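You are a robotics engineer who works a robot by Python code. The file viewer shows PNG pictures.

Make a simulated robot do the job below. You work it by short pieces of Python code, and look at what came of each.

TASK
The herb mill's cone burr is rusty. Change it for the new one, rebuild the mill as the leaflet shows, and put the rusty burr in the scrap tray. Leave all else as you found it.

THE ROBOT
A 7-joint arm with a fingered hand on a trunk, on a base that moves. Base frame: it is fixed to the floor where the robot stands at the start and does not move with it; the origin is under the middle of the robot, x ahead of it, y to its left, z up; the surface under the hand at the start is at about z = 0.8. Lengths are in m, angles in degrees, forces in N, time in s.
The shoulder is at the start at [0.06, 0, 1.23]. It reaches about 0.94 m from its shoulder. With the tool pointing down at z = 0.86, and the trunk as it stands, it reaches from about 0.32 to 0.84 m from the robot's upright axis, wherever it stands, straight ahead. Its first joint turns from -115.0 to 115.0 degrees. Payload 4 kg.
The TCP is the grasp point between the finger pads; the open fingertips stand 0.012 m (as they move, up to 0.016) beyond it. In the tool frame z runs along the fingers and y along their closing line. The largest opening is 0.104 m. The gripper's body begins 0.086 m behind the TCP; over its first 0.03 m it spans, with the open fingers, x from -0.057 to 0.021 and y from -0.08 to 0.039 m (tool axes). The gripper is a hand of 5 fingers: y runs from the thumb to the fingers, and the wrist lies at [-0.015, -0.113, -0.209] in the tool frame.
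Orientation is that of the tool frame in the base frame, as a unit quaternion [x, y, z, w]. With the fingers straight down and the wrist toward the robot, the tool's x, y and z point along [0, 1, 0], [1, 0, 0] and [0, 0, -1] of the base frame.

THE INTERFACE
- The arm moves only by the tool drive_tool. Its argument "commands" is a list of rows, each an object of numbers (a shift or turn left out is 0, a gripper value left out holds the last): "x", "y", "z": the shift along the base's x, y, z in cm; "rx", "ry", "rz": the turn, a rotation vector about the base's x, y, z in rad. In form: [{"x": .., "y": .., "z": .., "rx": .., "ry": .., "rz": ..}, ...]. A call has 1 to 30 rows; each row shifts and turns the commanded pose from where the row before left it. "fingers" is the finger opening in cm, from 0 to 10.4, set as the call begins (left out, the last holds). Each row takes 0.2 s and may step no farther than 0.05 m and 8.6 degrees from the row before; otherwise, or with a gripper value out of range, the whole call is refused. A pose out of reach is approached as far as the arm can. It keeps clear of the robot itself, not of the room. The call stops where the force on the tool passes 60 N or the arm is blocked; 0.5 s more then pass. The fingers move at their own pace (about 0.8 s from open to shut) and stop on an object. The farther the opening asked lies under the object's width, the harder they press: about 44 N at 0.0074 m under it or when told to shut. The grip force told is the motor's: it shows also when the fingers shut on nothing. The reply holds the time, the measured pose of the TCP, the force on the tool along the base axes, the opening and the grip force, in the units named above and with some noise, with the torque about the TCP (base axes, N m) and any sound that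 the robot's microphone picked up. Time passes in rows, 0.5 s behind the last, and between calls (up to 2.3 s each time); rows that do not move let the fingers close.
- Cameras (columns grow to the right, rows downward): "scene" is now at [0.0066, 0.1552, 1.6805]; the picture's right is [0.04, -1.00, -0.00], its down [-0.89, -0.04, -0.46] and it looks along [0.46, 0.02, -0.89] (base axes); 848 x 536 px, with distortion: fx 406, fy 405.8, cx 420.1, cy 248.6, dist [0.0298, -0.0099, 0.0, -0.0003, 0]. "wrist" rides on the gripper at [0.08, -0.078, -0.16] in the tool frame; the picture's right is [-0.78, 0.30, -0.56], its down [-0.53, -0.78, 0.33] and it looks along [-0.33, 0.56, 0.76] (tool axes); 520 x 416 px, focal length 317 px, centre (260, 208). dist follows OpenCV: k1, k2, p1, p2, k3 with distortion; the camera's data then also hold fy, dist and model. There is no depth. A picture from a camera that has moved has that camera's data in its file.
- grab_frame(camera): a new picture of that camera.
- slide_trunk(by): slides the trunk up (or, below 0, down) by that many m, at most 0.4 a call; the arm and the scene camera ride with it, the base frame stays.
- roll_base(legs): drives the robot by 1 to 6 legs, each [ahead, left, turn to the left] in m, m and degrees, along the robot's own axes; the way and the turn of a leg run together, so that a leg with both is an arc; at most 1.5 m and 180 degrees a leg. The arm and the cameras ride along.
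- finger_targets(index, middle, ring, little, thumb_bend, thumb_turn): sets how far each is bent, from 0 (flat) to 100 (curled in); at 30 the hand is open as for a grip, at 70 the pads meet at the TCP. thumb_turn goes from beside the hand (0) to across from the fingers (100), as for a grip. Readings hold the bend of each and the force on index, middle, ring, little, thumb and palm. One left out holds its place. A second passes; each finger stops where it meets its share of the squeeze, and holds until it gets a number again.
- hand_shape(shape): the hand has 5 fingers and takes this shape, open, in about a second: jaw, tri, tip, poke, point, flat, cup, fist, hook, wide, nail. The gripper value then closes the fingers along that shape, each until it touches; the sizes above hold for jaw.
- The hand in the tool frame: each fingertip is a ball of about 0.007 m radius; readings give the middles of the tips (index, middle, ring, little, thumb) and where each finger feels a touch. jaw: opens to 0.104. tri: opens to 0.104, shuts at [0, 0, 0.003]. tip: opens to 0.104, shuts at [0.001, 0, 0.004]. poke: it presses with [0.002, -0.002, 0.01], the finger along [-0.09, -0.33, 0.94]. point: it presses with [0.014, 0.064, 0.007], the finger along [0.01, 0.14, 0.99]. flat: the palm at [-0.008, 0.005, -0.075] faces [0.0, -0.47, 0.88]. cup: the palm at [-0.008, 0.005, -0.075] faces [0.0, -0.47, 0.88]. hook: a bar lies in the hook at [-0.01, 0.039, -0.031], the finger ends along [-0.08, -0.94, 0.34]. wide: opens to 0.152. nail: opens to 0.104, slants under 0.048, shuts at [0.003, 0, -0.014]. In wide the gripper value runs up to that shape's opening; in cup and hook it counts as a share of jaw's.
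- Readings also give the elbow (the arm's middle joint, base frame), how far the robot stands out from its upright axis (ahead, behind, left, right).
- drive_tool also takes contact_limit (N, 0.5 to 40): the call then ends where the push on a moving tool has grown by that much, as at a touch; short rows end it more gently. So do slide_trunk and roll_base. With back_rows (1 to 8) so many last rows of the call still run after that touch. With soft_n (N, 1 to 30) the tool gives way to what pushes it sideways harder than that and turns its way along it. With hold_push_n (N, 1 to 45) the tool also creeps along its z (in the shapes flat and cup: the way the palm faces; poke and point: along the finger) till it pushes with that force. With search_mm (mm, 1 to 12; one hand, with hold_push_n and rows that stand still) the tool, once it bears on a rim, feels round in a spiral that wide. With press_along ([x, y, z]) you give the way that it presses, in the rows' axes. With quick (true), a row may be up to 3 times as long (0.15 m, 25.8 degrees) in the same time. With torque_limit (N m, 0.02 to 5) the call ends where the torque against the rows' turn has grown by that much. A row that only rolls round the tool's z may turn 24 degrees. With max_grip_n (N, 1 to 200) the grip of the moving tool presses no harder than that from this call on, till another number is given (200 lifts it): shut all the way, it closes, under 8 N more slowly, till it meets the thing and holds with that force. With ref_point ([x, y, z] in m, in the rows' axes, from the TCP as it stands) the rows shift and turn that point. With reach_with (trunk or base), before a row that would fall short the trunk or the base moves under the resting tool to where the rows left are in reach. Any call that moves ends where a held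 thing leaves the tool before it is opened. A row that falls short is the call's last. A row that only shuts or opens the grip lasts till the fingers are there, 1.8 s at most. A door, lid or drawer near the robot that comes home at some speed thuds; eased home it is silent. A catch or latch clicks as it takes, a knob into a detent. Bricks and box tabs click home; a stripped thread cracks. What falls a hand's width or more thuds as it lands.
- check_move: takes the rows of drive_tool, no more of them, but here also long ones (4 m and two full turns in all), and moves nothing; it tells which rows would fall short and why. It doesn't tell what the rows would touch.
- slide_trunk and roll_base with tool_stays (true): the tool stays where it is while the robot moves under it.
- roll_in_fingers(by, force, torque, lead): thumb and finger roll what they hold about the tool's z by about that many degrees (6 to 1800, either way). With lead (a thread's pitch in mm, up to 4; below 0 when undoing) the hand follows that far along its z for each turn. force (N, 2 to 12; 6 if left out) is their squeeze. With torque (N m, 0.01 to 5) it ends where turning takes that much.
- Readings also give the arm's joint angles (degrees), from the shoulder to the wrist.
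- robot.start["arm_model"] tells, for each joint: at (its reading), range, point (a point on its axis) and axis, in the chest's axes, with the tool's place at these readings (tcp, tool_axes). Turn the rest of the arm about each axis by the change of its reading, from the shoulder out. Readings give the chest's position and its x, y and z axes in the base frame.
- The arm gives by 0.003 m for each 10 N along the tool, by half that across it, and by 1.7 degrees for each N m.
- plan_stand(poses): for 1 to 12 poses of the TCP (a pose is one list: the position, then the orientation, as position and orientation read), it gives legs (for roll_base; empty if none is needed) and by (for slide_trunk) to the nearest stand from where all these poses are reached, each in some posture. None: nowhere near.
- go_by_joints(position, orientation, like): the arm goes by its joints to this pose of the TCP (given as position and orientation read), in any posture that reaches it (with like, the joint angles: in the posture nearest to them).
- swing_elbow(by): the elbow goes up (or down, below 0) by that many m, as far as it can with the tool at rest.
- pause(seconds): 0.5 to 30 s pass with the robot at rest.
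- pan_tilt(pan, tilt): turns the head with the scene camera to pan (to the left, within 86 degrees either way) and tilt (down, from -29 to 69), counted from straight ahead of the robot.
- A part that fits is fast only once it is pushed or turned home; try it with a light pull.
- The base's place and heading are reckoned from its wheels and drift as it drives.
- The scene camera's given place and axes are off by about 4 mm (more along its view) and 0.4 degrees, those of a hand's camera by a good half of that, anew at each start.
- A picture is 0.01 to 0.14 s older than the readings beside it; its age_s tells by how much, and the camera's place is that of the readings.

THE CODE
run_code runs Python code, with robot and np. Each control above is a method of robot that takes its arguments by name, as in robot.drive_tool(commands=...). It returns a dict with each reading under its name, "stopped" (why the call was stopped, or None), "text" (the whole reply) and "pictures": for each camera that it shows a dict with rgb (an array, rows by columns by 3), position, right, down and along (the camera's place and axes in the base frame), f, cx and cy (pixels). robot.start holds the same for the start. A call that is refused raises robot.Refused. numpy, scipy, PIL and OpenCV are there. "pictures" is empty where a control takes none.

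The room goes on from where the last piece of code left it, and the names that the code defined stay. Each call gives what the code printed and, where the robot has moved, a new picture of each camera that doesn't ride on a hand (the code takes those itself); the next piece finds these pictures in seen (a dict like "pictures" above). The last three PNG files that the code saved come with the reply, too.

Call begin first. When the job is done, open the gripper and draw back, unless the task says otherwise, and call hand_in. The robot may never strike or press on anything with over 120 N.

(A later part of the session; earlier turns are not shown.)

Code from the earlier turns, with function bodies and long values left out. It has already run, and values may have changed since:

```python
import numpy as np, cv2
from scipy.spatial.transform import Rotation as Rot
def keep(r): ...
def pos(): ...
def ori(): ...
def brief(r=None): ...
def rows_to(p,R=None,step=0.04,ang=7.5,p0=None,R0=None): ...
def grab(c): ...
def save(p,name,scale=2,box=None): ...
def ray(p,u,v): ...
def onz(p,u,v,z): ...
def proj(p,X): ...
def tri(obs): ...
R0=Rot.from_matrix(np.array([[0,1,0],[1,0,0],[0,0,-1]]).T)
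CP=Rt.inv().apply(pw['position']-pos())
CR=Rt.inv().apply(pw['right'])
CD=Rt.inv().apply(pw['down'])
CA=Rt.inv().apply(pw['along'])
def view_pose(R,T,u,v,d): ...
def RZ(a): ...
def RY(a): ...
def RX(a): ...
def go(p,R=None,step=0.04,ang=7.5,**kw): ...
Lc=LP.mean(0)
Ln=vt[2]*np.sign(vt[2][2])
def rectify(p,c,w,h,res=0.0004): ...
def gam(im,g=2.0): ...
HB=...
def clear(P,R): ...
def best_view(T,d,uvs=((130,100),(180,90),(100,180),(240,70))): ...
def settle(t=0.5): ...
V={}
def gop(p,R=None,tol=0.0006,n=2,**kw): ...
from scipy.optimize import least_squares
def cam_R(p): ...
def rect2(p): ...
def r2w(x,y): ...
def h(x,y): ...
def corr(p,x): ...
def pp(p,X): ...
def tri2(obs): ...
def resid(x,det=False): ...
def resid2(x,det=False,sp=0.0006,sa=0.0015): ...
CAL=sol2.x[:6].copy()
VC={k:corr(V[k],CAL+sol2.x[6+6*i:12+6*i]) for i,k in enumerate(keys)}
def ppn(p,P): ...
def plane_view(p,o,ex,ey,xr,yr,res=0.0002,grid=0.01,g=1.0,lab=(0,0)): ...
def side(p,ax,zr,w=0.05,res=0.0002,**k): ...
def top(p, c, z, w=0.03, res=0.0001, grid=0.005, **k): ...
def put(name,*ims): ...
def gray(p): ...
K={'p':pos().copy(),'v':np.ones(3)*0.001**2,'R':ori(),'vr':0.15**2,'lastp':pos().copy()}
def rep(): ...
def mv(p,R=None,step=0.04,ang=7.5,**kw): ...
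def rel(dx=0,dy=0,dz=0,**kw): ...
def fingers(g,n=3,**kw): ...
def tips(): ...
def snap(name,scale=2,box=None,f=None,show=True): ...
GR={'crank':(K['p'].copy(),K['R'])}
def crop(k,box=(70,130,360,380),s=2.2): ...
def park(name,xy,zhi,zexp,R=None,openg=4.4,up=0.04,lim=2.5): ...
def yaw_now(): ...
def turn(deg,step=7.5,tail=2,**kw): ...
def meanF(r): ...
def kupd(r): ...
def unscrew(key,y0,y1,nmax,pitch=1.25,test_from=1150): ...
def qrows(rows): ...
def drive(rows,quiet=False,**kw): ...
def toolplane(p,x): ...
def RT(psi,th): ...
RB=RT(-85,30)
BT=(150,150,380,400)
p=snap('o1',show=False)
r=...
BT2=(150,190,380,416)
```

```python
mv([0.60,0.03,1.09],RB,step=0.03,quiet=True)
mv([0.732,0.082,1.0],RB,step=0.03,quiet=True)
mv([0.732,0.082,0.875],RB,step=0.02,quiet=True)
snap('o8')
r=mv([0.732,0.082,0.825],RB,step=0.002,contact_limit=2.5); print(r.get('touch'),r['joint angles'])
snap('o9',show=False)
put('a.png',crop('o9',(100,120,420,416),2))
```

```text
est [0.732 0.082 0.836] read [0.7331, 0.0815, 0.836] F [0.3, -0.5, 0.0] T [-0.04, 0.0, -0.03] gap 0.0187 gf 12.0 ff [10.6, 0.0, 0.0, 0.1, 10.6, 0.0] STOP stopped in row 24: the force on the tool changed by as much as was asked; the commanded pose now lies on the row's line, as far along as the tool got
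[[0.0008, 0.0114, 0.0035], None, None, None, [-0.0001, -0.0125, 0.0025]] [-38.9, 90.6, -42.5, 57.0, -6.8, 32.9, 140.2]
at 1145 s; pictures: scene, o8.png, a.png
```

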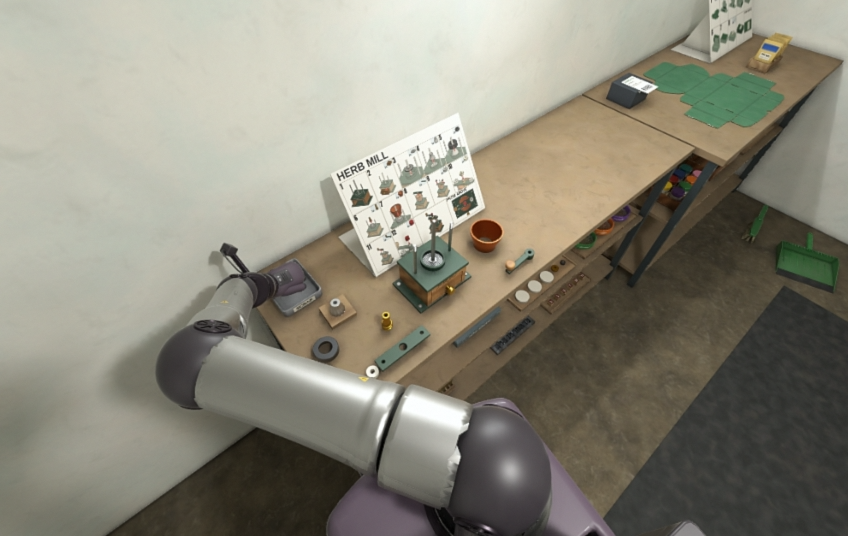

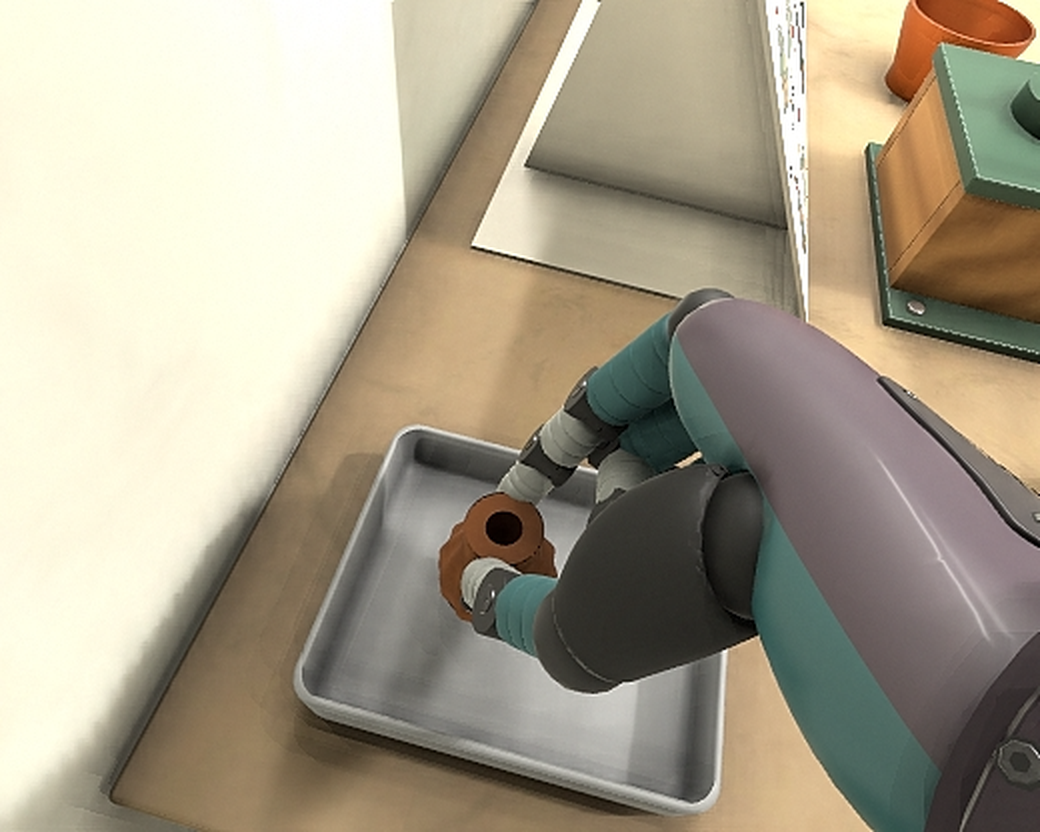

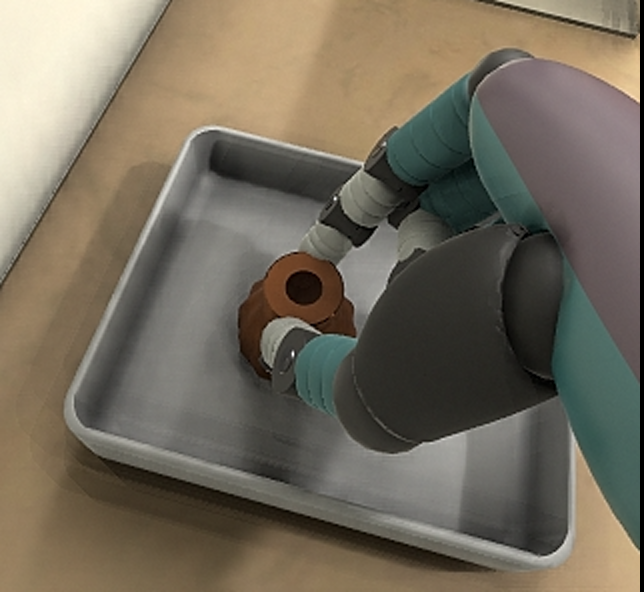

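```python
fingers(4.0,n=4,quiet=True)
rel(dz=0.07,step=0.01,quiet=True)
snap('o10',show=False)
mv([0.70,0.06,0.94],RB,quiet=True)
mv([0.589,0.004,0.93],RB,step=0.03,quiet=True)
mv([0.589,0.004,0.88],RB,step=0.01,quiet=True)
p0=snap('e0',show=False)
r=mv([0.5895,0.004,0.846],RB,step=0.003,contact_limit=2.5); print(r.get('touch'))
p=snap('e1',show=False)
put('a.png',crop('o10',BT,1.9),crop('e1',BT,1.9)); put('b.png',top(p0,K['p'],0.8475,w=0.03),top(p,K['p'],0.8475,w=0.03))
```

```text
est [0.5895 0.0042 0.8462] read [0.5897, 0.0053, 0.8472] F [0.5, 0.5, 0.4] T [0.02, -0.01, -0.04] gap 0.0414 gf 0.2 ff [0.1, 0.0, 0.1, 0.0, 0.0, 0.0] 
None
at 1158 s; pictures: scene, a.png, b.png
```

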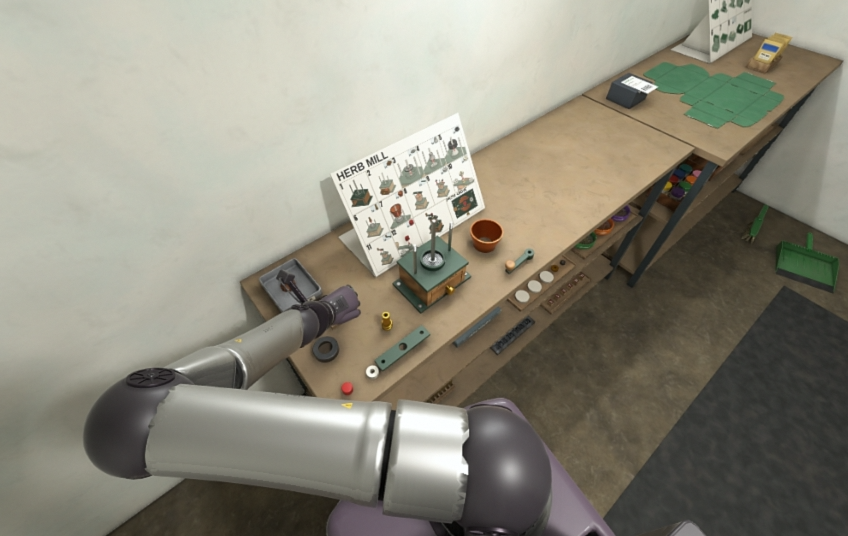

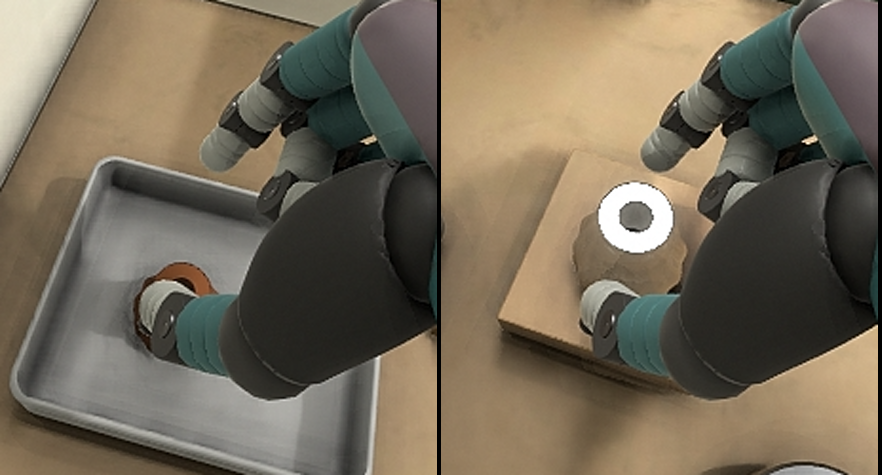

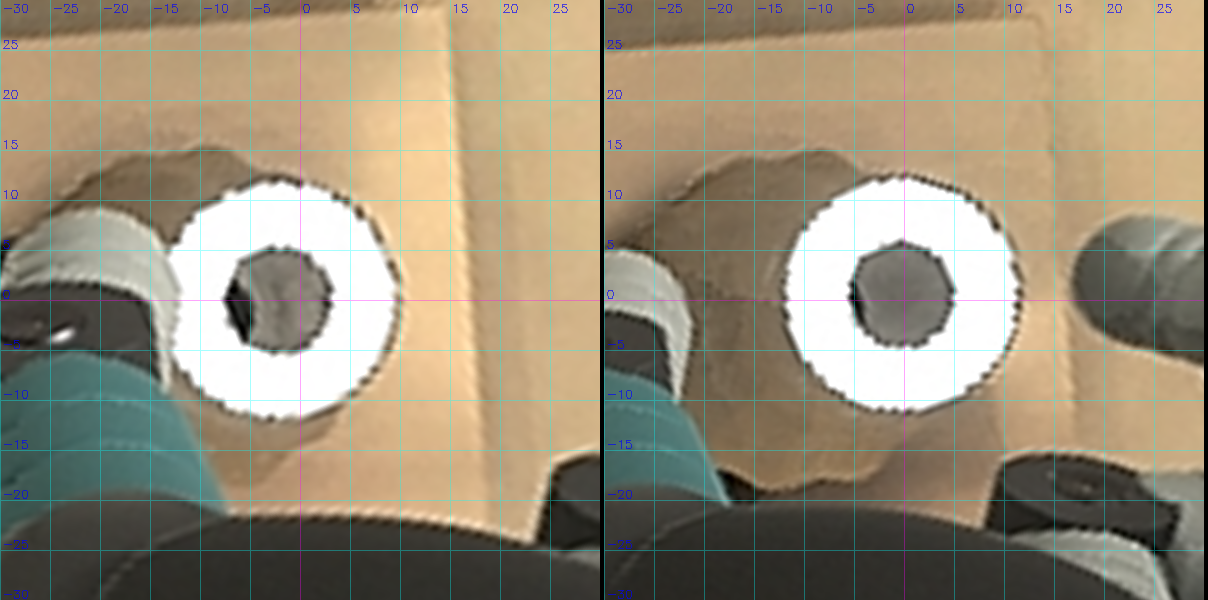

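```python
rel(dx=-0.0007,dz=-0.0003,quiet=True)
r=fingers(0,n=7,max_grip_n=12); print(r['touch'],r['fingertips'])
snap('e2',show=False)
r=rel(dz=0.02,step=0.002,contact_limit=6); print(r.get('touch'))
p=snap('e3',show=False)
def inhand(k,dz=0.0015,w=0.025,res=0.0001):
    p=VC[k]; return top(p,p['est'],p['est'][2]+dz,w=w,res=res)
put('a.png',inhand('o6'),inhand('e3'))
```

```text
est [0.5888 0.0041 0.8459] read [0.5886, 0.0032, 0.8454] F [-0.03, -0.02, 0.13] T [-0.01, -0.01, -0.03] gap 0.0166 gf 11.9 ff [11.1, 0.0, 0.1, 0.0, 10.5, 0.0] 
[[0.0015, 0.0097, 0.004], None, None, None, [0.002, -0.0142, 0.0041]] [[0.0004, 0.0143, 0.0039], [-0.0077, -0.001, -0.0579], [-0.0244, -0.0046, -0.0648], [-0.0369, -0.0046, -0.0704], [0.0, -0.0185, 0.0032]]
est [0.5888 0.0041 0.8657] read [0.5882, 0.0037, 0.8657] F [0.2, 0.1, 0.3] T [0.02, -0.03, -0.04] gap 0.0025 gf 0.0 ff [0.0, 0.0, 0.0, 0.0, 0.0, 0.0] STOP stopped in row 11: the held thing left the tool; the commanded pose is now the measured one
None
at 1165 s; pictures: scene, a.png
```

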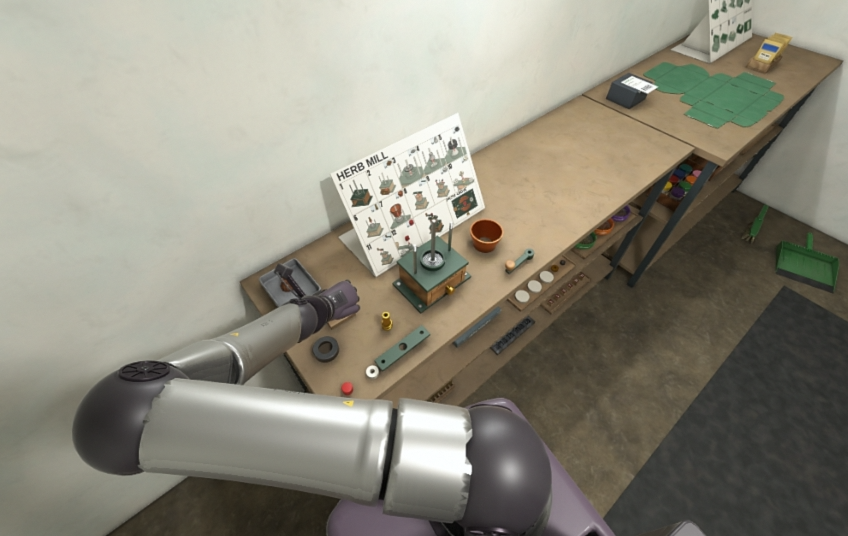

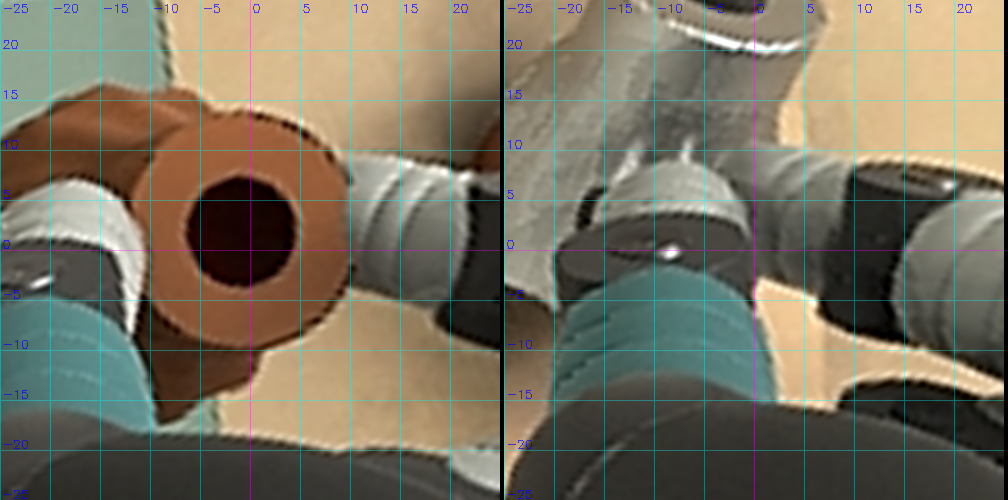

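```python
p=snap('e4',show=False)
put('a.png',crop('e2',BT,2.6),crop('e4',BT,2.6))
save(seen['scene'],'b.png',7,(290,260,400,350)); rep()
```

```text
est [0.5888 0.0041 0.8657] read [0.5881, 0.0038, 0.8655] F [-0.2, 0.0, 0.2] T [0.0, 0.0, 0.01] gap 0.0 gf 11.4 ff [0.0, 0.0, 0.0, 0.0, 0.0, 0.0]
at 1166 s; pictures: scene, a.png, b.png
```

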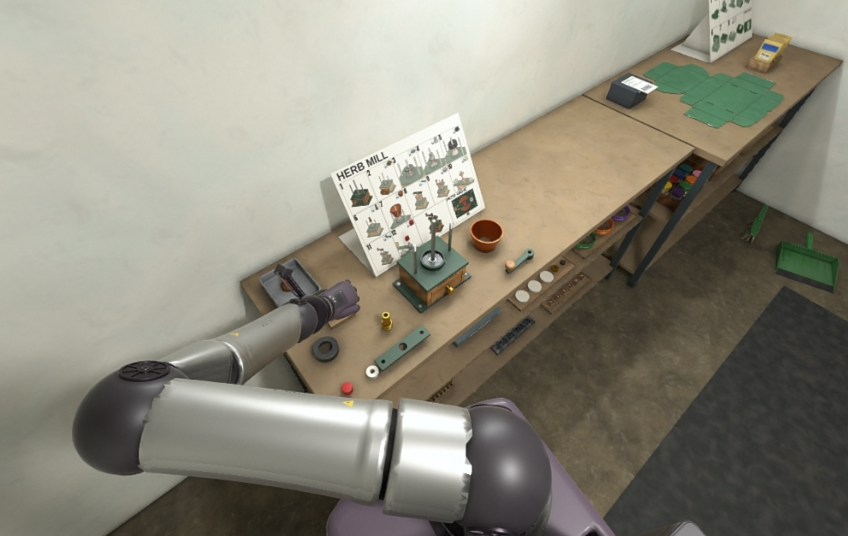

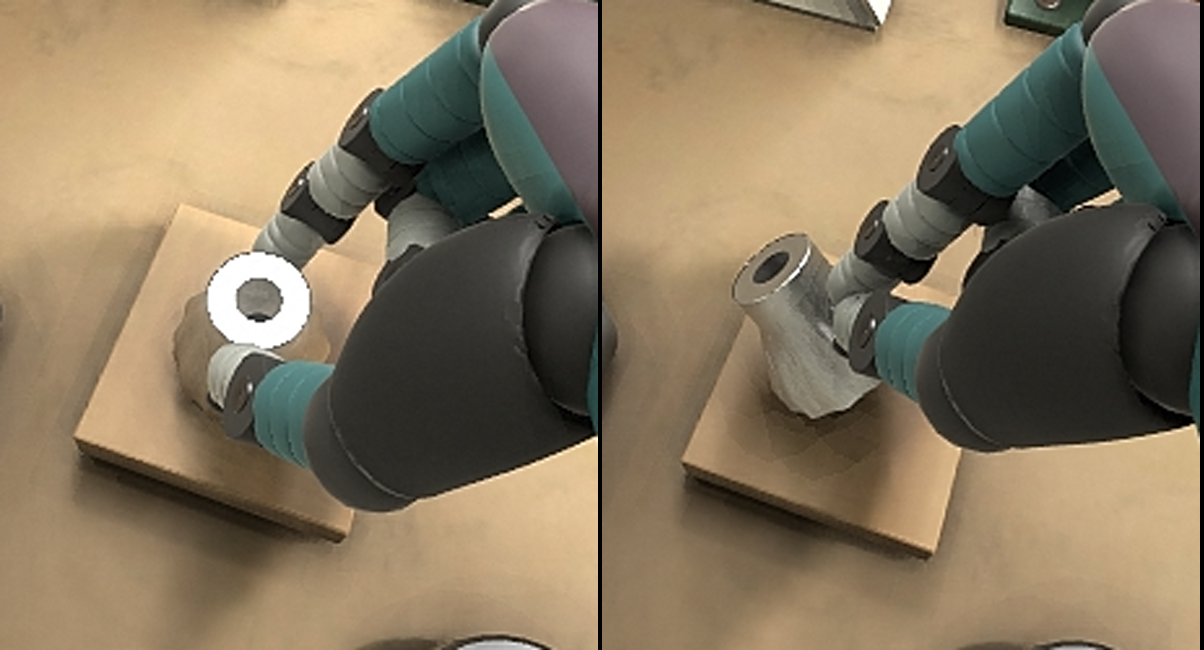

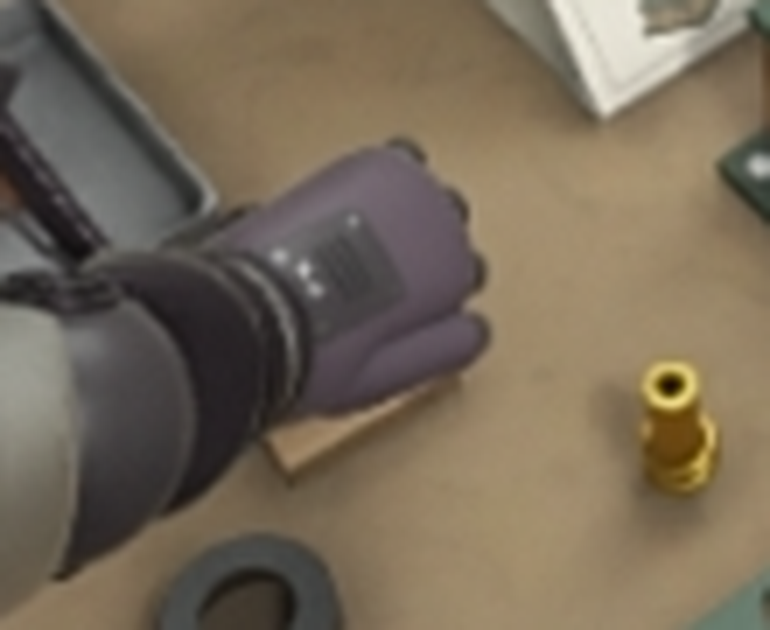

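```python
rel(dx=-0.015,dz=0.025,step=0.004,contact_limit=2)
p5=snap('e5',show=False)
rel(dx=-0.02,dz=0.02,step=0.01,quiet=True)
mv([0.56,-0.055,0.91],RB,step=0.02,quiet=True)
p6=snap('e6',show=False)
mv([0.56,-0.055,0.96],RB,step=0.02,quiet=True)
mv([0.60,-0.075,0.96],RZ(20)*R0,quiet=True)
mv([0.61,-0.075,0.90],RZ(20)*R0,quiet=True)
p7=snap('e7',show=False)
def around(k,X,w=70,s=4):
    uu,vv=ppn(VC[k],np.array([X],float)); uu=int(uu[0]);vv=int(vv[0])
    im=np.pad(V[k]['rgb'],((200,200),(200,200),(0,0)))[vv+200-w:vv+200+w,uu+200-w:uu+200+w]
    print(k,'origin',uu-w,vv-w,'scale',s)
    return cv2.resize(im,None,fx=s,fy=s,interpolation=cv2.INTER_CUBIC)
Xn=[0.597,0.004,0.835]
put('a.png',around('e5',Xn,s=3.3),around('e6',Xn,s=3.3),around('e7',Xn,s=3.3))
save(grab('scene'),'b.png',10,(300,275,375,335))
```

```text
est [0.5738 0.0041 0.8904] read [0.5739, 0.0039, 0.8902] F [0.8, -0.1, -0.1] T [0.0, -0.03, 0.0] gap 0.0 gf 11.7 ff [0.0, 0.1, 0.0, 0.0, 0.0, 0.0] 
e5 origin 151 211 scale 3.3
e6 origin 96 288 scale 3.3
e7 origin 49 138 scale 3.3
at 1176 s; pictures: scene, a.png, b.png
```

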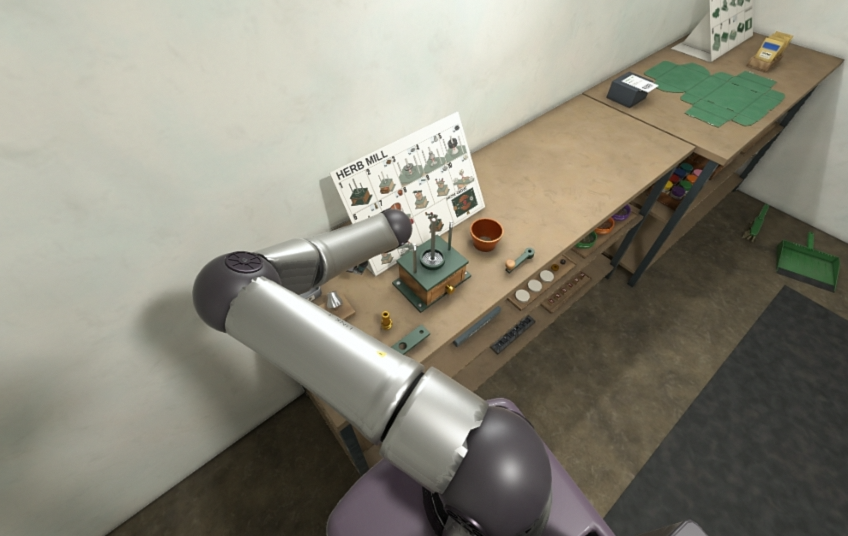

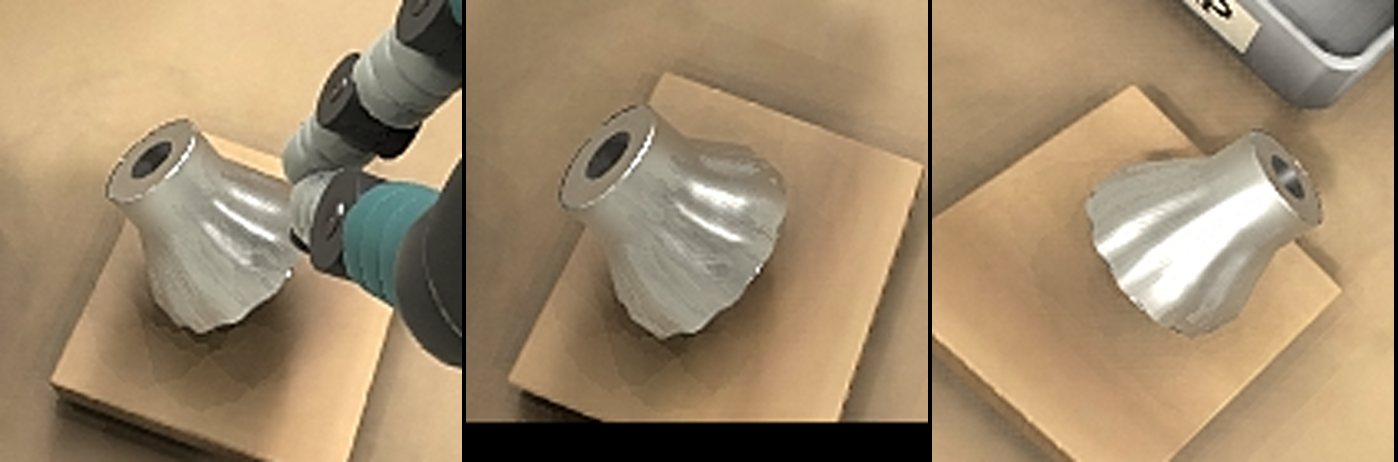

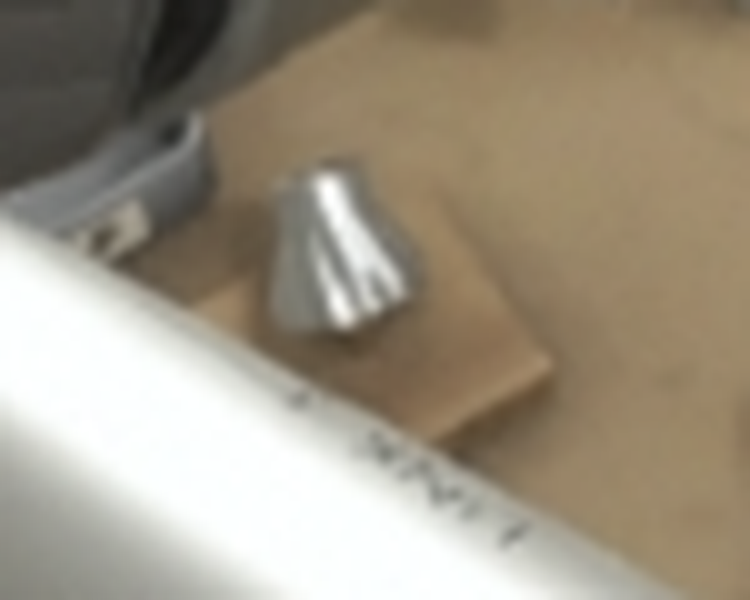

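```python
def cc(o,x,y,s=3.3): return (o[0]+(x+0.5)/s-0.5,o[1]+(y+0.5)/s-0.5)
Xt,e=tri([(VC['e4'],*cc((150,150),771-602,269,2.6)),(VC['e5'],*cc((151,211),152,161)),(VC['e6'],*cc((96,288),609-466,156)),(VC['e7'],*cc((49,138),1288-932,178))]); print(Xt,e)
out=[]
for yaw in range(-30,70,10):
  for pit in range(-60,0,5):
    for (uu,vv) in ((130,100),(80,150),(200,70),(60,230),(260,60)):
      for d in (0.2,0.25,0.3):
        R=RY(pit)*RZ(yaw)*R0
        P,C=view_pose(R,[0.595,0.004,0.825],uu,vv,d)
        Xh=P+R.apply(HB); dl,dm,zm=clear(P,R)
        if zm>0.878 and dm>0.03 and dl>0.04: out.append((round(np.degrees(np.arcsin((C[2]-0.825)/d)),1),yaw,pit,uu,vv,d,P,C))
out.sort(key=lambda t:t[0])
for o in out[:12]: print(o)
```

```text
[ 0.6204 -0.0013  0.845 ] [[-0.1, -0.3], [-0.9, -0.9], [0.1, -0.7], [-2.3, 0.3]]
(np.float64(26.0), 60, -60, 60, 230, 0.25, array([ 0.5748, -0.0393,  0.9486]), array([ 0.3816, -0.0664,  0.9345]))
(np.float64(30.7), 60, -55, 60, 230, 0.25, array([ 0.5856, -0.0393,  0.9499]), array([ 0.3919, -0.0664,  0.9527]))
(np.float64(35.4), 60, -50, 60, 230, 0.25, array([ 0.5966, -0.0393,  0.9503]), array([ 0.4038, -0.0664,  0.9699]))
(np.float64(40.1), 60, -45, 60, 230, 0.25, array([ 0.6075, -0.0393,  0.9496]), array([ 0.4172, -0.0664,  0.986 ]))
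at 1176 s; pictures: none, as the robot has not moved
```

```python
obsT={'e6':[cc((96,288),x-466,y) for x,y in [(560,200),(575,210),(600,203),(640,163),(657,122),(645,104),(615,112),(580,145),(562,180)]],
'e7':[cc((49,138),x-932,y) for x,y in [(1255,130),(1248,145),(1262,180),(1290,212),(1312,226),(1322,205),(1305,165),(1280,137)]],
'e5':[cc((151,211),x,y) for x,y in [(108,190),(122,205),(150,197),(183,162),(196,132),(186,120),(155,128),(120,158)]]}
obsS={'e6':[cc((96,288),x-466,y) for x,y in [(665,338),(640,325),(700,322),(735,300),(765,268),(783,225),(788,190)]],
'e7':[cc((49,138),x-932,y) for x,y in [(1105,175),(1087,205),(1093,245),(1115,285),(1145,312),(1185,335)]],
'e5':[cc((151,211),x,y) for x,y in [(205,333),(170,318),(245,320),(290,275)]]}
def circ(c,n,r,N=360):
    n=np.array(n,float)/np.linalg.norm(n); a=np.cross(n,[0.1,1,0.05]); a/=np.linalg.norm(a); b=np.cross(n,a)
    t=np.linspace(0,2*np.pi,N); return np.array(c)+r*(np.outer(np.cos(t),a)+np.outer(np.sin(t),b))
def axdir(al,be): return np.array([np.sin(al)*np.cos(be),np.sin(al)*np.sin(be),np.cos(al)])
def rf(x):
    c=x[:3]; n=axdir(x[3],x[4]); out=[]
    for i,k in enumerate(obsT):
        d=x[8+3*i:11+3*i]
        for ob,C_ in ((obsT[k],circ(c+d,n,x[7],1000)),(obsS[k],circ(c+d-n*x[5],n,x[6],1000))):
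            U=np.array(ppn(VC[k],C_)).T
            for o in ob: out.append(np.min(np.linalg.norm(U-o,axis=1)))
        out+=list(d/0.001*0.7)
    out.append((x[7]-0.0117)/0.0005)
    return np.array(out)
s=least_squares(rf,np.r_[Xt,0.7,-0.15,0.035,0.02,0.0117,np.zeros(9)],x_scale=np.r_[[0.001]*3,0.03,0.03,[0.001]*12],diff_step=None)
x=s.x; n=axdir(x[3],x[4]); print(x[:3],np.degrees(x[3:5]),x[5:8],x[8:]*1000,np.sqrt(np.mean(s.fun**2)))
print('bottom centre',x[:3]-n*x[5],'lowest',circ(x[:3]-n*x[5],n,x[6])[:,2].min())
BX=x.copy()
print('block corner',tri([(VC['e6'],*cc((96,288),666-466,73)),(VC['e7'],*cc((49,138),1340-932,290))]),tri([(VC['e6'],*cc((96,288),511-466,378)),(VC['e7'],*cc((49,138),1133-932,86)),(VC['e5'],*cc((151,211),52,382))]))
```

```text
[ 0.6198 -0.001   0.8474] [ 41.5127 -10.4706] [0.0343 0.021  0.0121] [-0.1823  0.1189  0.2085  1.0576 -0.8556  0.0532 -0.8755  0.7358 -0.2596] 0.48090764856081536
bottom centre [0.5974 0.0032 0.8217] lowest 0.8077987172999112
block corner (array([ 0.6306, -0.0274,  0.809 ]), [[-0.2, -0.9], [-1.0, -0.0]]) (array([0.6258, 0.043 , 0.8061]), [[-0.2, -0.5], [-2.2, 0.3], [-0.9, -1.4]])
at 1176 s; pictures: none, as the robot has not moved
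```

```python
nB=axdir(BX[3],BX[4]); TB=BX[:3].copy()
kax=np.cross([0,0,1],nB); kax/=np.linalg.norm(kax)
Rtilt=Rot.from_rotvec(kax*BX[3])
RG=Rtilt*RZ(-50)*R0
print(RG.apply([0,0,1]),nB)
mv([0.60,-0.06,0.97],None,quiet=True)
keep(robot.hand_shape(shape='tri')); fingers(4.2,quiet=True)
pre=TB+nB*0.075+[0,0,0.02]
rows=rows_to(pre,RG,p0=K['p'],R0=K['R'])
d=(TB-0.002*nB-pre)*100
print(robot.check_move(commands=rows+[dict(x=d[0],y=d[1],z=d[2])])['text'])
print('camera at pre',pre+RG.apply(CP),'wrist',pre+RG.apply([-0.015,-0.113,-0.209]))
print('leaflet clearance',((pre+RG.apply(HB))-Lc)@Ln,(pre+RG.apply(HB))[:,1].min())
```

```text
[-0.6517  0.1204 -0.7488] [ 0.6517 -0.1204  0.7488]
would fall short: row 8, 9, 10, 11, 12 (row 8: joint 7 at its end (1 is at the shoulder); short by 0.007 m and 4.0 degrees; another posture of the arm reaches the last pose; with reach_with the robot looks for a place from which the rows are in reach)
fingertips at the last pose, as now bent (base frame): [[0.635, -0.015, 0.825], [0.623, -0.027, 0.833], [0.637, -0.02, 0.902], [0.633, -0.028, 0.913], [0.604, 0.02, 0.859]]
camera at pre [0.787  0.0819 1.0494] wrist [0.7446 0.0373 1.1442]
leaflet clearance [ 0.0824  0.0912  0.1002  0.0403  0.0491  0.0581 -0.0055  0.0033  0.0123
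  0.0188  0.0276  0.0367 -0.0233 -0.0145 -0.0054 -0.069  -0.0603 -0.0512
  0.0667 -0.0223] -0.11859300885756838
at 1180 s; pictures: scene
```

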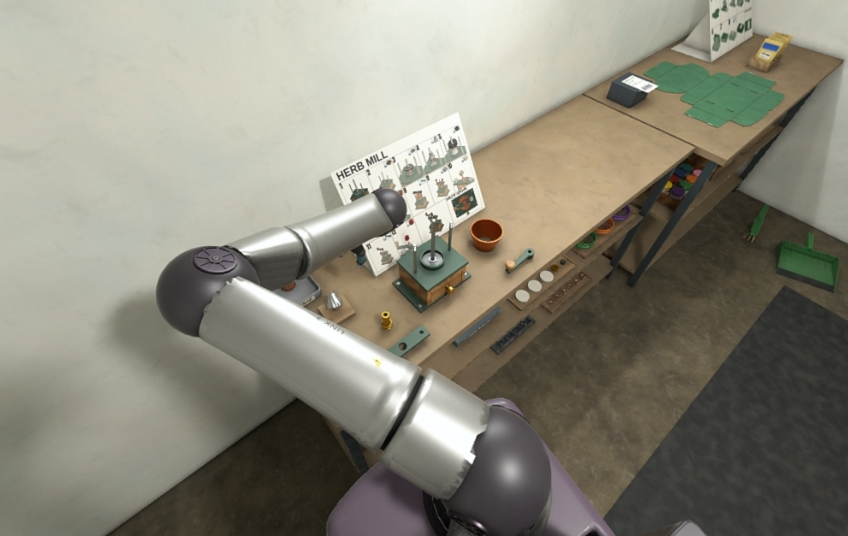

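```python
FM=np.array([[0.009,0.028,0.004],[0.009,0.036,-0.011],[0.009,0.044,-0.033],[0.009,0.035,-0.075],[-0.009,0.028,0.004],[-0.009,0.036,-0.011],[-0.009,0.044,-0.033],[-0.045,0.03,-0.075],[-0.045,0.025,-0.04],[0,-0.028,0.003],[0,-0.037,-0.018],[0.005,-0.04,-0.06],[0.08,-0.078,-0.16],[-0.015,-0.113,-0.209],[-0.05,0.0,-0.11]])
mv([0.60,-0.03,0.97],None,quiet=True)
for al in (41.5,33):
  for psi in (-40,-30,-20,-10,0):
    RG=Rot.from_rotvec(kax*np.radians(al))*RZ(psi)*R0
    pre=TB+nB*0.02+[0,0,0.06]; fin=TB-0.002*nB
    rows=rows_to(pre,RG,p0=K['p'],R0=K['R']); d=(fin-pre)*100
    t=robot.check_move(commands=rows+[dict(x=d[0],y=d[1],z=d[2])])['text'].split('\n')[0]
    X=fin+RG.apply(FM); lo=np.array([0.652,0.018,0.8]);hi=np.array([0.8,0.14,0.83])
    dt=np.linalg.norm(np.maximum(0,np.maximum(lo-X,X-hi)),axis=1).min()
    Xp=pre+RG.apply(FM)
    print(al,psi,t[:110],'| tray',dt.round(3),'zmin',X[:,2].min().round(3),'ymin',Xp[:,1].min().round(3),'xmax',Xp[:,0].max().round(3))
```

```text
41.5 -40 would fall short: row 9, 10, 11 (row 9: joint 7 at its end (1 is at the shoulder); short by 0.008 m and 9.0 de | tray 0.032 zmin 0.824 ymin -0.066 xmax 0.736
41.5 -30 would fall short: row 9, 10 (row 9: joint 7 at its end (1 is at the shoulder); short by 0.007 m and 7.0 degree | tray 0.027 zmin 0.823 ymin -0.066 xmax 0.721
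41.5 -20 every row is in reach | tray 0.022 zmin 0.824 ymin -0.064 xmax 0.709
41.5 -10 every row is in reach | tray 0.016 zmin 0.824 ymin -0.066 xmax 0.709
41.5 0 every row is in reach | tray 0.01 zmin 0.824 ymin -0.066 xmax 0.709
33 -40 would fall short: row 9, 10, 11 (row 9: joint 7 at its end (1 is at the shoulder); short by 0.006 m and 6.0 de | tray 0.031 zmin 0.827 ymin -0.064 xmax 0.715
33 -30 would fall short: row 8, 9 (row 8: joint 7 at its end (1 is at the shoulder); short by 0.004 m and 4.0 degrees | tray 0.026 zmin 0.827 ymin -0.064 xmax 0.702
33 -20 every row is in reach | tray 0.022 zmin 0.827 ymin -0.063 xmax 0.703
33 -10 every row is in reach | tray 0.017 zmin 0.827 ymin -0.063 xmax 0.703
33 0 every row is in reach | tray 0.012 zmin 0.827 ymin -0.064 xmax 0.703
at 1181 s; pictures: scene
```

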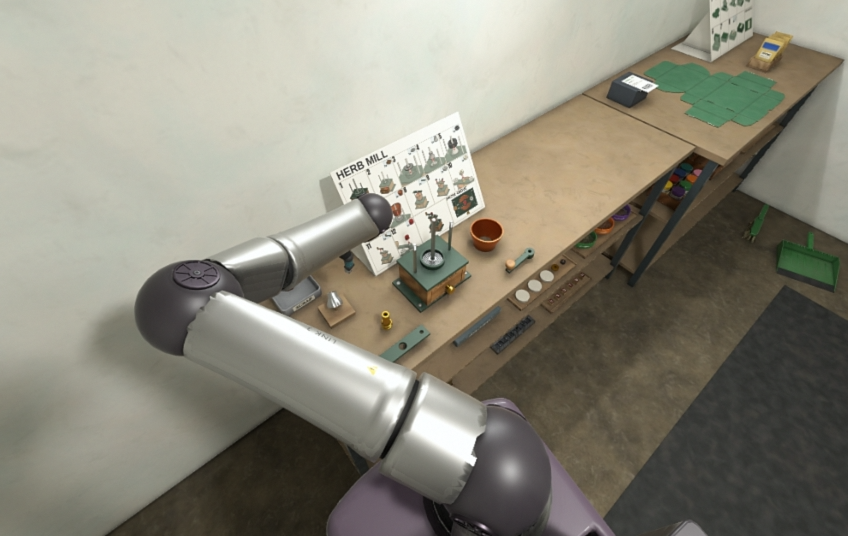

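```python
RG=Rtilt*RZ(-15)*R0
r=mv(TB+nB*0.02+[0,0,0.06],RG,ang=5); print(r['joint angles'])
r=mv(TB+nB*0.025,RG,step=0.005,contact_limit=2.5)
p=snap('g0',show=False)
def toolview(k,zt,w=0.025,res=0.0001,Rr=None):
    p=VC[k]; Rr=Rr or p.get('Rk',K['R'])
    return plane_view(p,p['est']+Rr.apply([0,0,zt]),Rr.apply([-1,0,0]),Rr.apply([0,1,0]),(-w,w),(-w,w),res,0.005)
put('a.png',toolview('g0',0.025),crop('g0',BT,2))
```

```text
est [ 0.6329 -0.0035  0.9224] read [0.6332, -0.004, 0.9231] F [0.0, 0.2, -0.3] T [0.01, 0.03, 0.01] gap 0.0416 gf 0.1 ff [0.0, 0.1, 0.0, 0.0, 0.0, 0.0] 
[-23.8, 89.1, -73.3, 53.5, -104.7, -80.6, 166.6]
est [ 0.636  -0.0041  0.8662] read [0.636, -0.0046, 0.8666] F [-0.4, 0.1, -0.1] T [0.01, -0.01, -0.01] gap 0.0416 gf 0.0 ff [0.0, 0.1, 0.0, 0.0, 0.0, 0.1]
at 1187 s; pictures: scene, a.png
```

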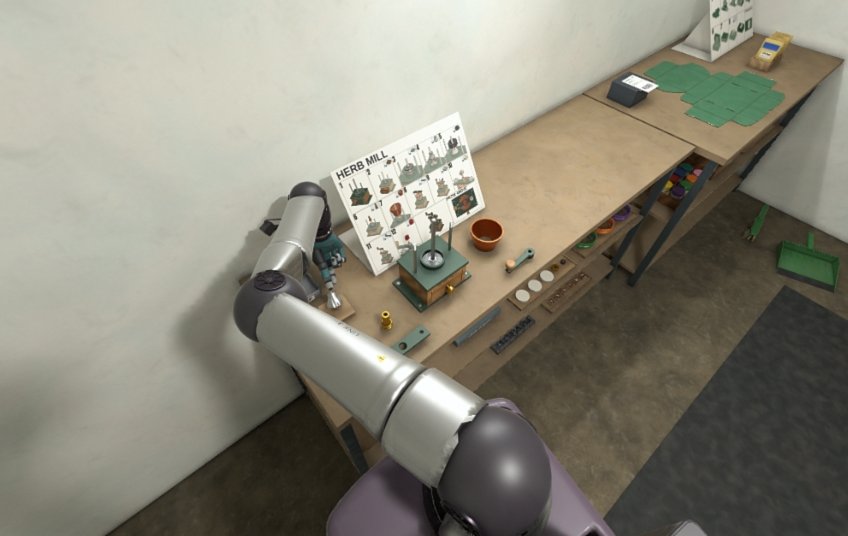

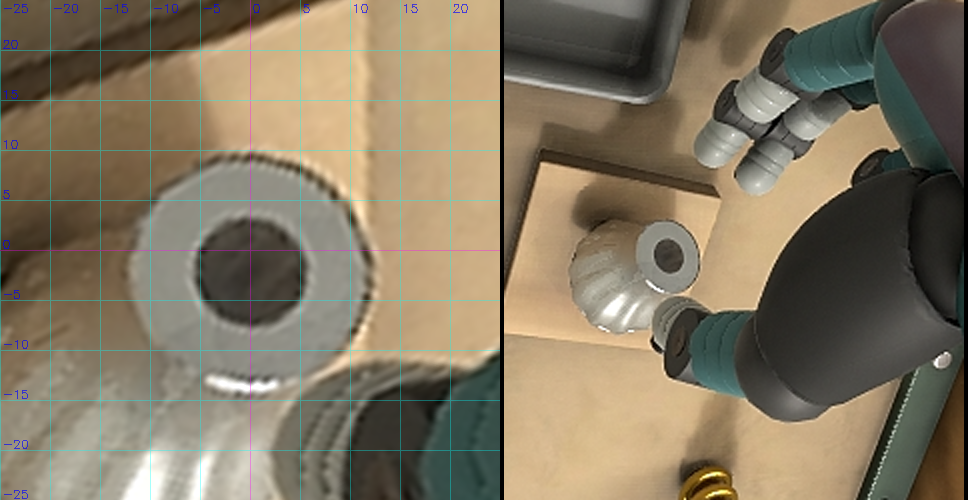

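```python
tgt=TB-nB*0.0025+RG.apply([0,-0.001,0])
r=mv(tgt,RG,step=0.003,contact_limit=2); print(r.get('touch'))
snap('g1',show=False)
a=toolview('g1',-0.0025)
put('a.png',a,crop('g1',BT,2))
```

```text
est [ 0.6175 -0.0004  0.8461] read [0.6179, -0.0002, 0.8451] F [0.3, 0.5, 0.3] T [-0.02, 0.02, -0.03] gap 0.0416 gf 0.0 ff [0.0, 0.1, 0.1, 0.1, 0.0, 0.0] 
None
at 1190 s; pictures: scene, a.png
```

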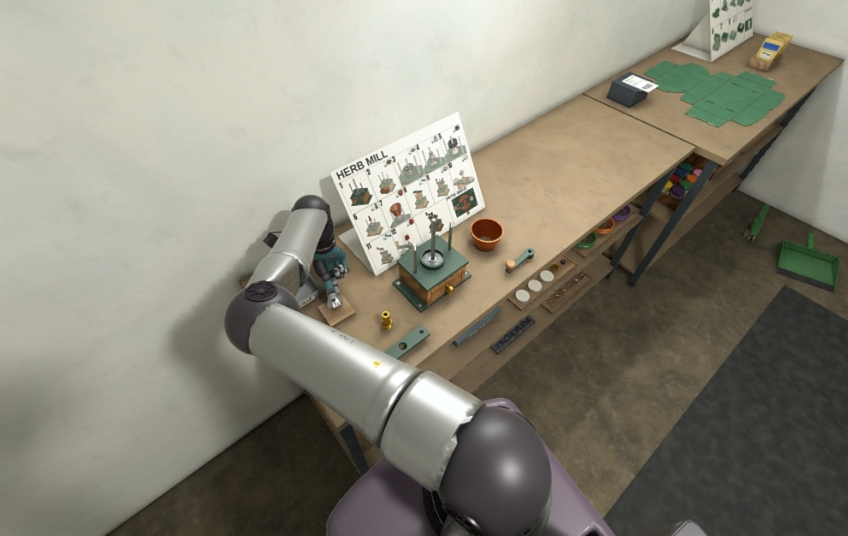

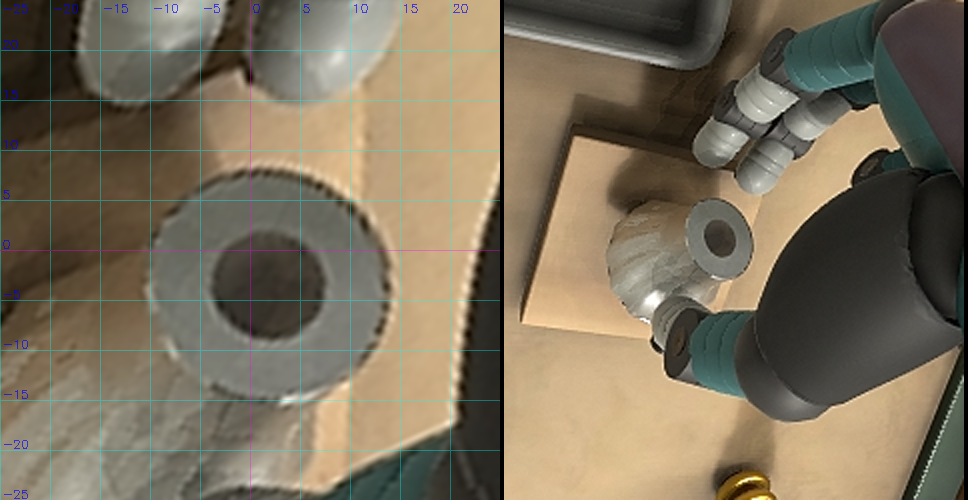

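```python
def relt(x=0,y=0,z=0,**k): return mv(K['p']+K['R'].apply([x,y,z]),None,**k)
relt(-0.0015,-0.0022,0,step=0.001,contact_limit=2)
snap('g2',show=False)
put('a.png',toolview('g2',-0.0025),crop('g2',BT,2))
```

```text
est [ 0.6156 -0.0014  0.8475] read [0.6157, -0.0008, 0.8466] F [0.6, -0.1, 0.4] T [-0.03, 0.03, 0.01] gap 0.0416 gf 0.0 ff [0.0, 0.0, 0.0, 0.0, 0.1, 0.0]
at 1191 s; pictures: scene, a.png
```

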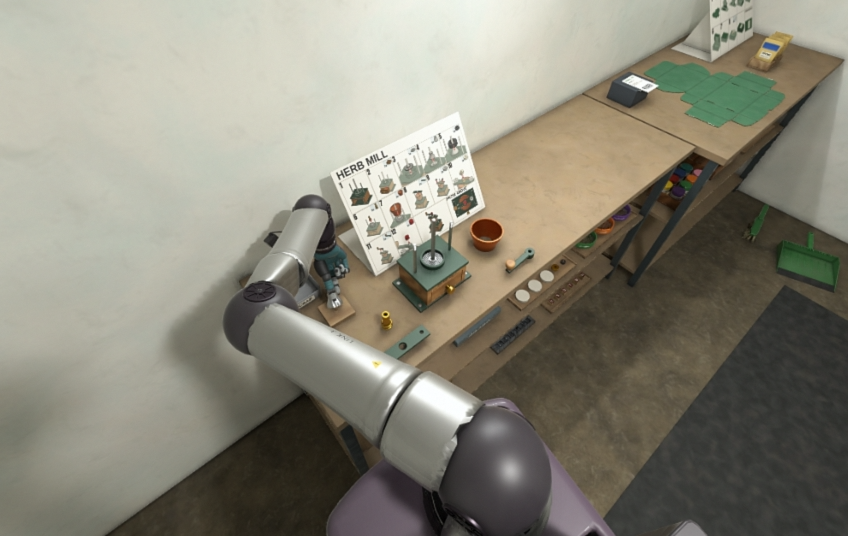

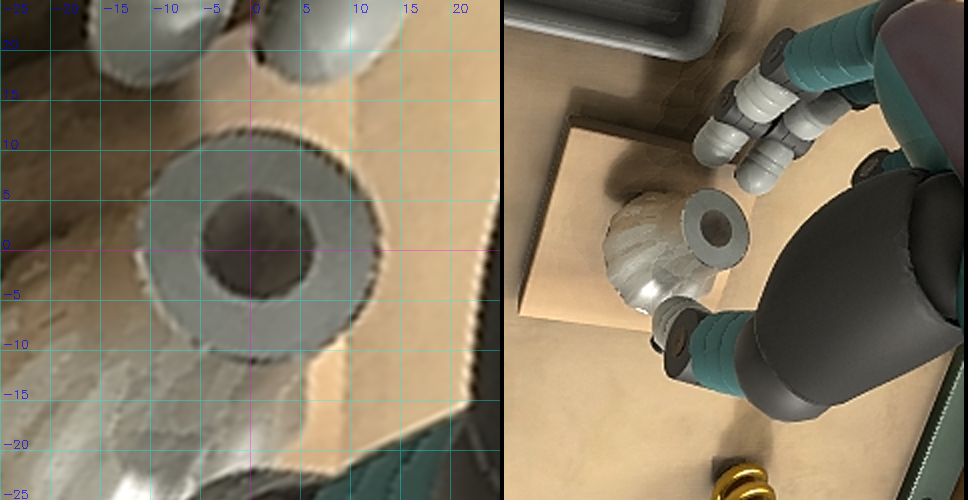

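```python
ks=[k for k in V if 'est' in V[k]]
Rs=Rot.concatenate([V[k]['R'].inv()*cam_R(V[k]) for k in ks]); RC=Rs.mean()
dev=np.degrees((Rs*RC.inv()).as_rotvec()); print(len(ks),'rot scatter deg',dev.std(0))
CPs=np.array([V[k]['R'].inv().apply(V[k]['position']-V[k]['est']) for k in ks]); print(CPs.mean(0),CPs.std(0)*1000,CP)
CPs2=np.array([(cam_R(V[k])*RC.inv()).inv().apply(V[k]['position']-V[k]['est']) for k in ks]); print(CPs2.mean(0),CPs2.std(0)*1000)
print(RC.as_matrix().T,CR,CD,CA)
CPm=CPs.mean(0)
def campose(P,R,rgb=None):
    M=(R*RC).as_matrix()
    return corr(dict(position=np.array(P)+R.apply(CPm),right=M[:,0],down=M[:,1],along=M[:,2],f=317.1,cx=260.,cy=208.,rgb=rgb),CAL)
def snap(name,scale=2,box=None,f=None,show=True):
    settle(); p=grab('wrist'); p['tcp']=pos(); p['R']=ori(); p['est']=K['p'].copy(); p['Rk']=K['R']
    V[name]=p; q=campose(K['p'],K['R'],p['rgb']); q['est']=p['est']; q['Rk']=K['R']; VC[name]=q
    if show: save(p,f or name+'.png',scale,box)
    return q
def toolview(k,zt,w=0.025,res=0.0001,c=(0,0),g=1.0):
    q=campose(np.zeros(3),Rot.identity(),V[k]['rgb'])
    return plane_view(q,[c[0],c[1],zt],[-1,0,0],[0,1,0],(-w,w),(-w,w),res,0.005,g=g)
put('a.png',toolview('g1',-0.0025),toolview('g2',-0.0025))
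put('b.png',toolview('r2',-0.0),toolview('k3',-0.0045),toolview('s5',-0.009))
```

```text
116 rot scatter deg [0.088  0.0895 0.0821]
[ 0.0802 -0.078  -0.1602] [1.1565 0.7714 0.7446] [ 0.0807 -0.0779 -0.1603]
[ 0.0802 -0.078  -0.1602] [1.0844 0.757  0.7688]
[[-0.7762  0.2961 -0.5567]
 [-0.5348 -0.7768  0.3325]
 [-0.334   0.5558  0.7613]] [-0.777   0.2934 -0.5569] [-0.5329 -0.7777  0.3335] [-0.3353  0.556   0.7606]
at 1191 s; pictures: a.png, b.png
```

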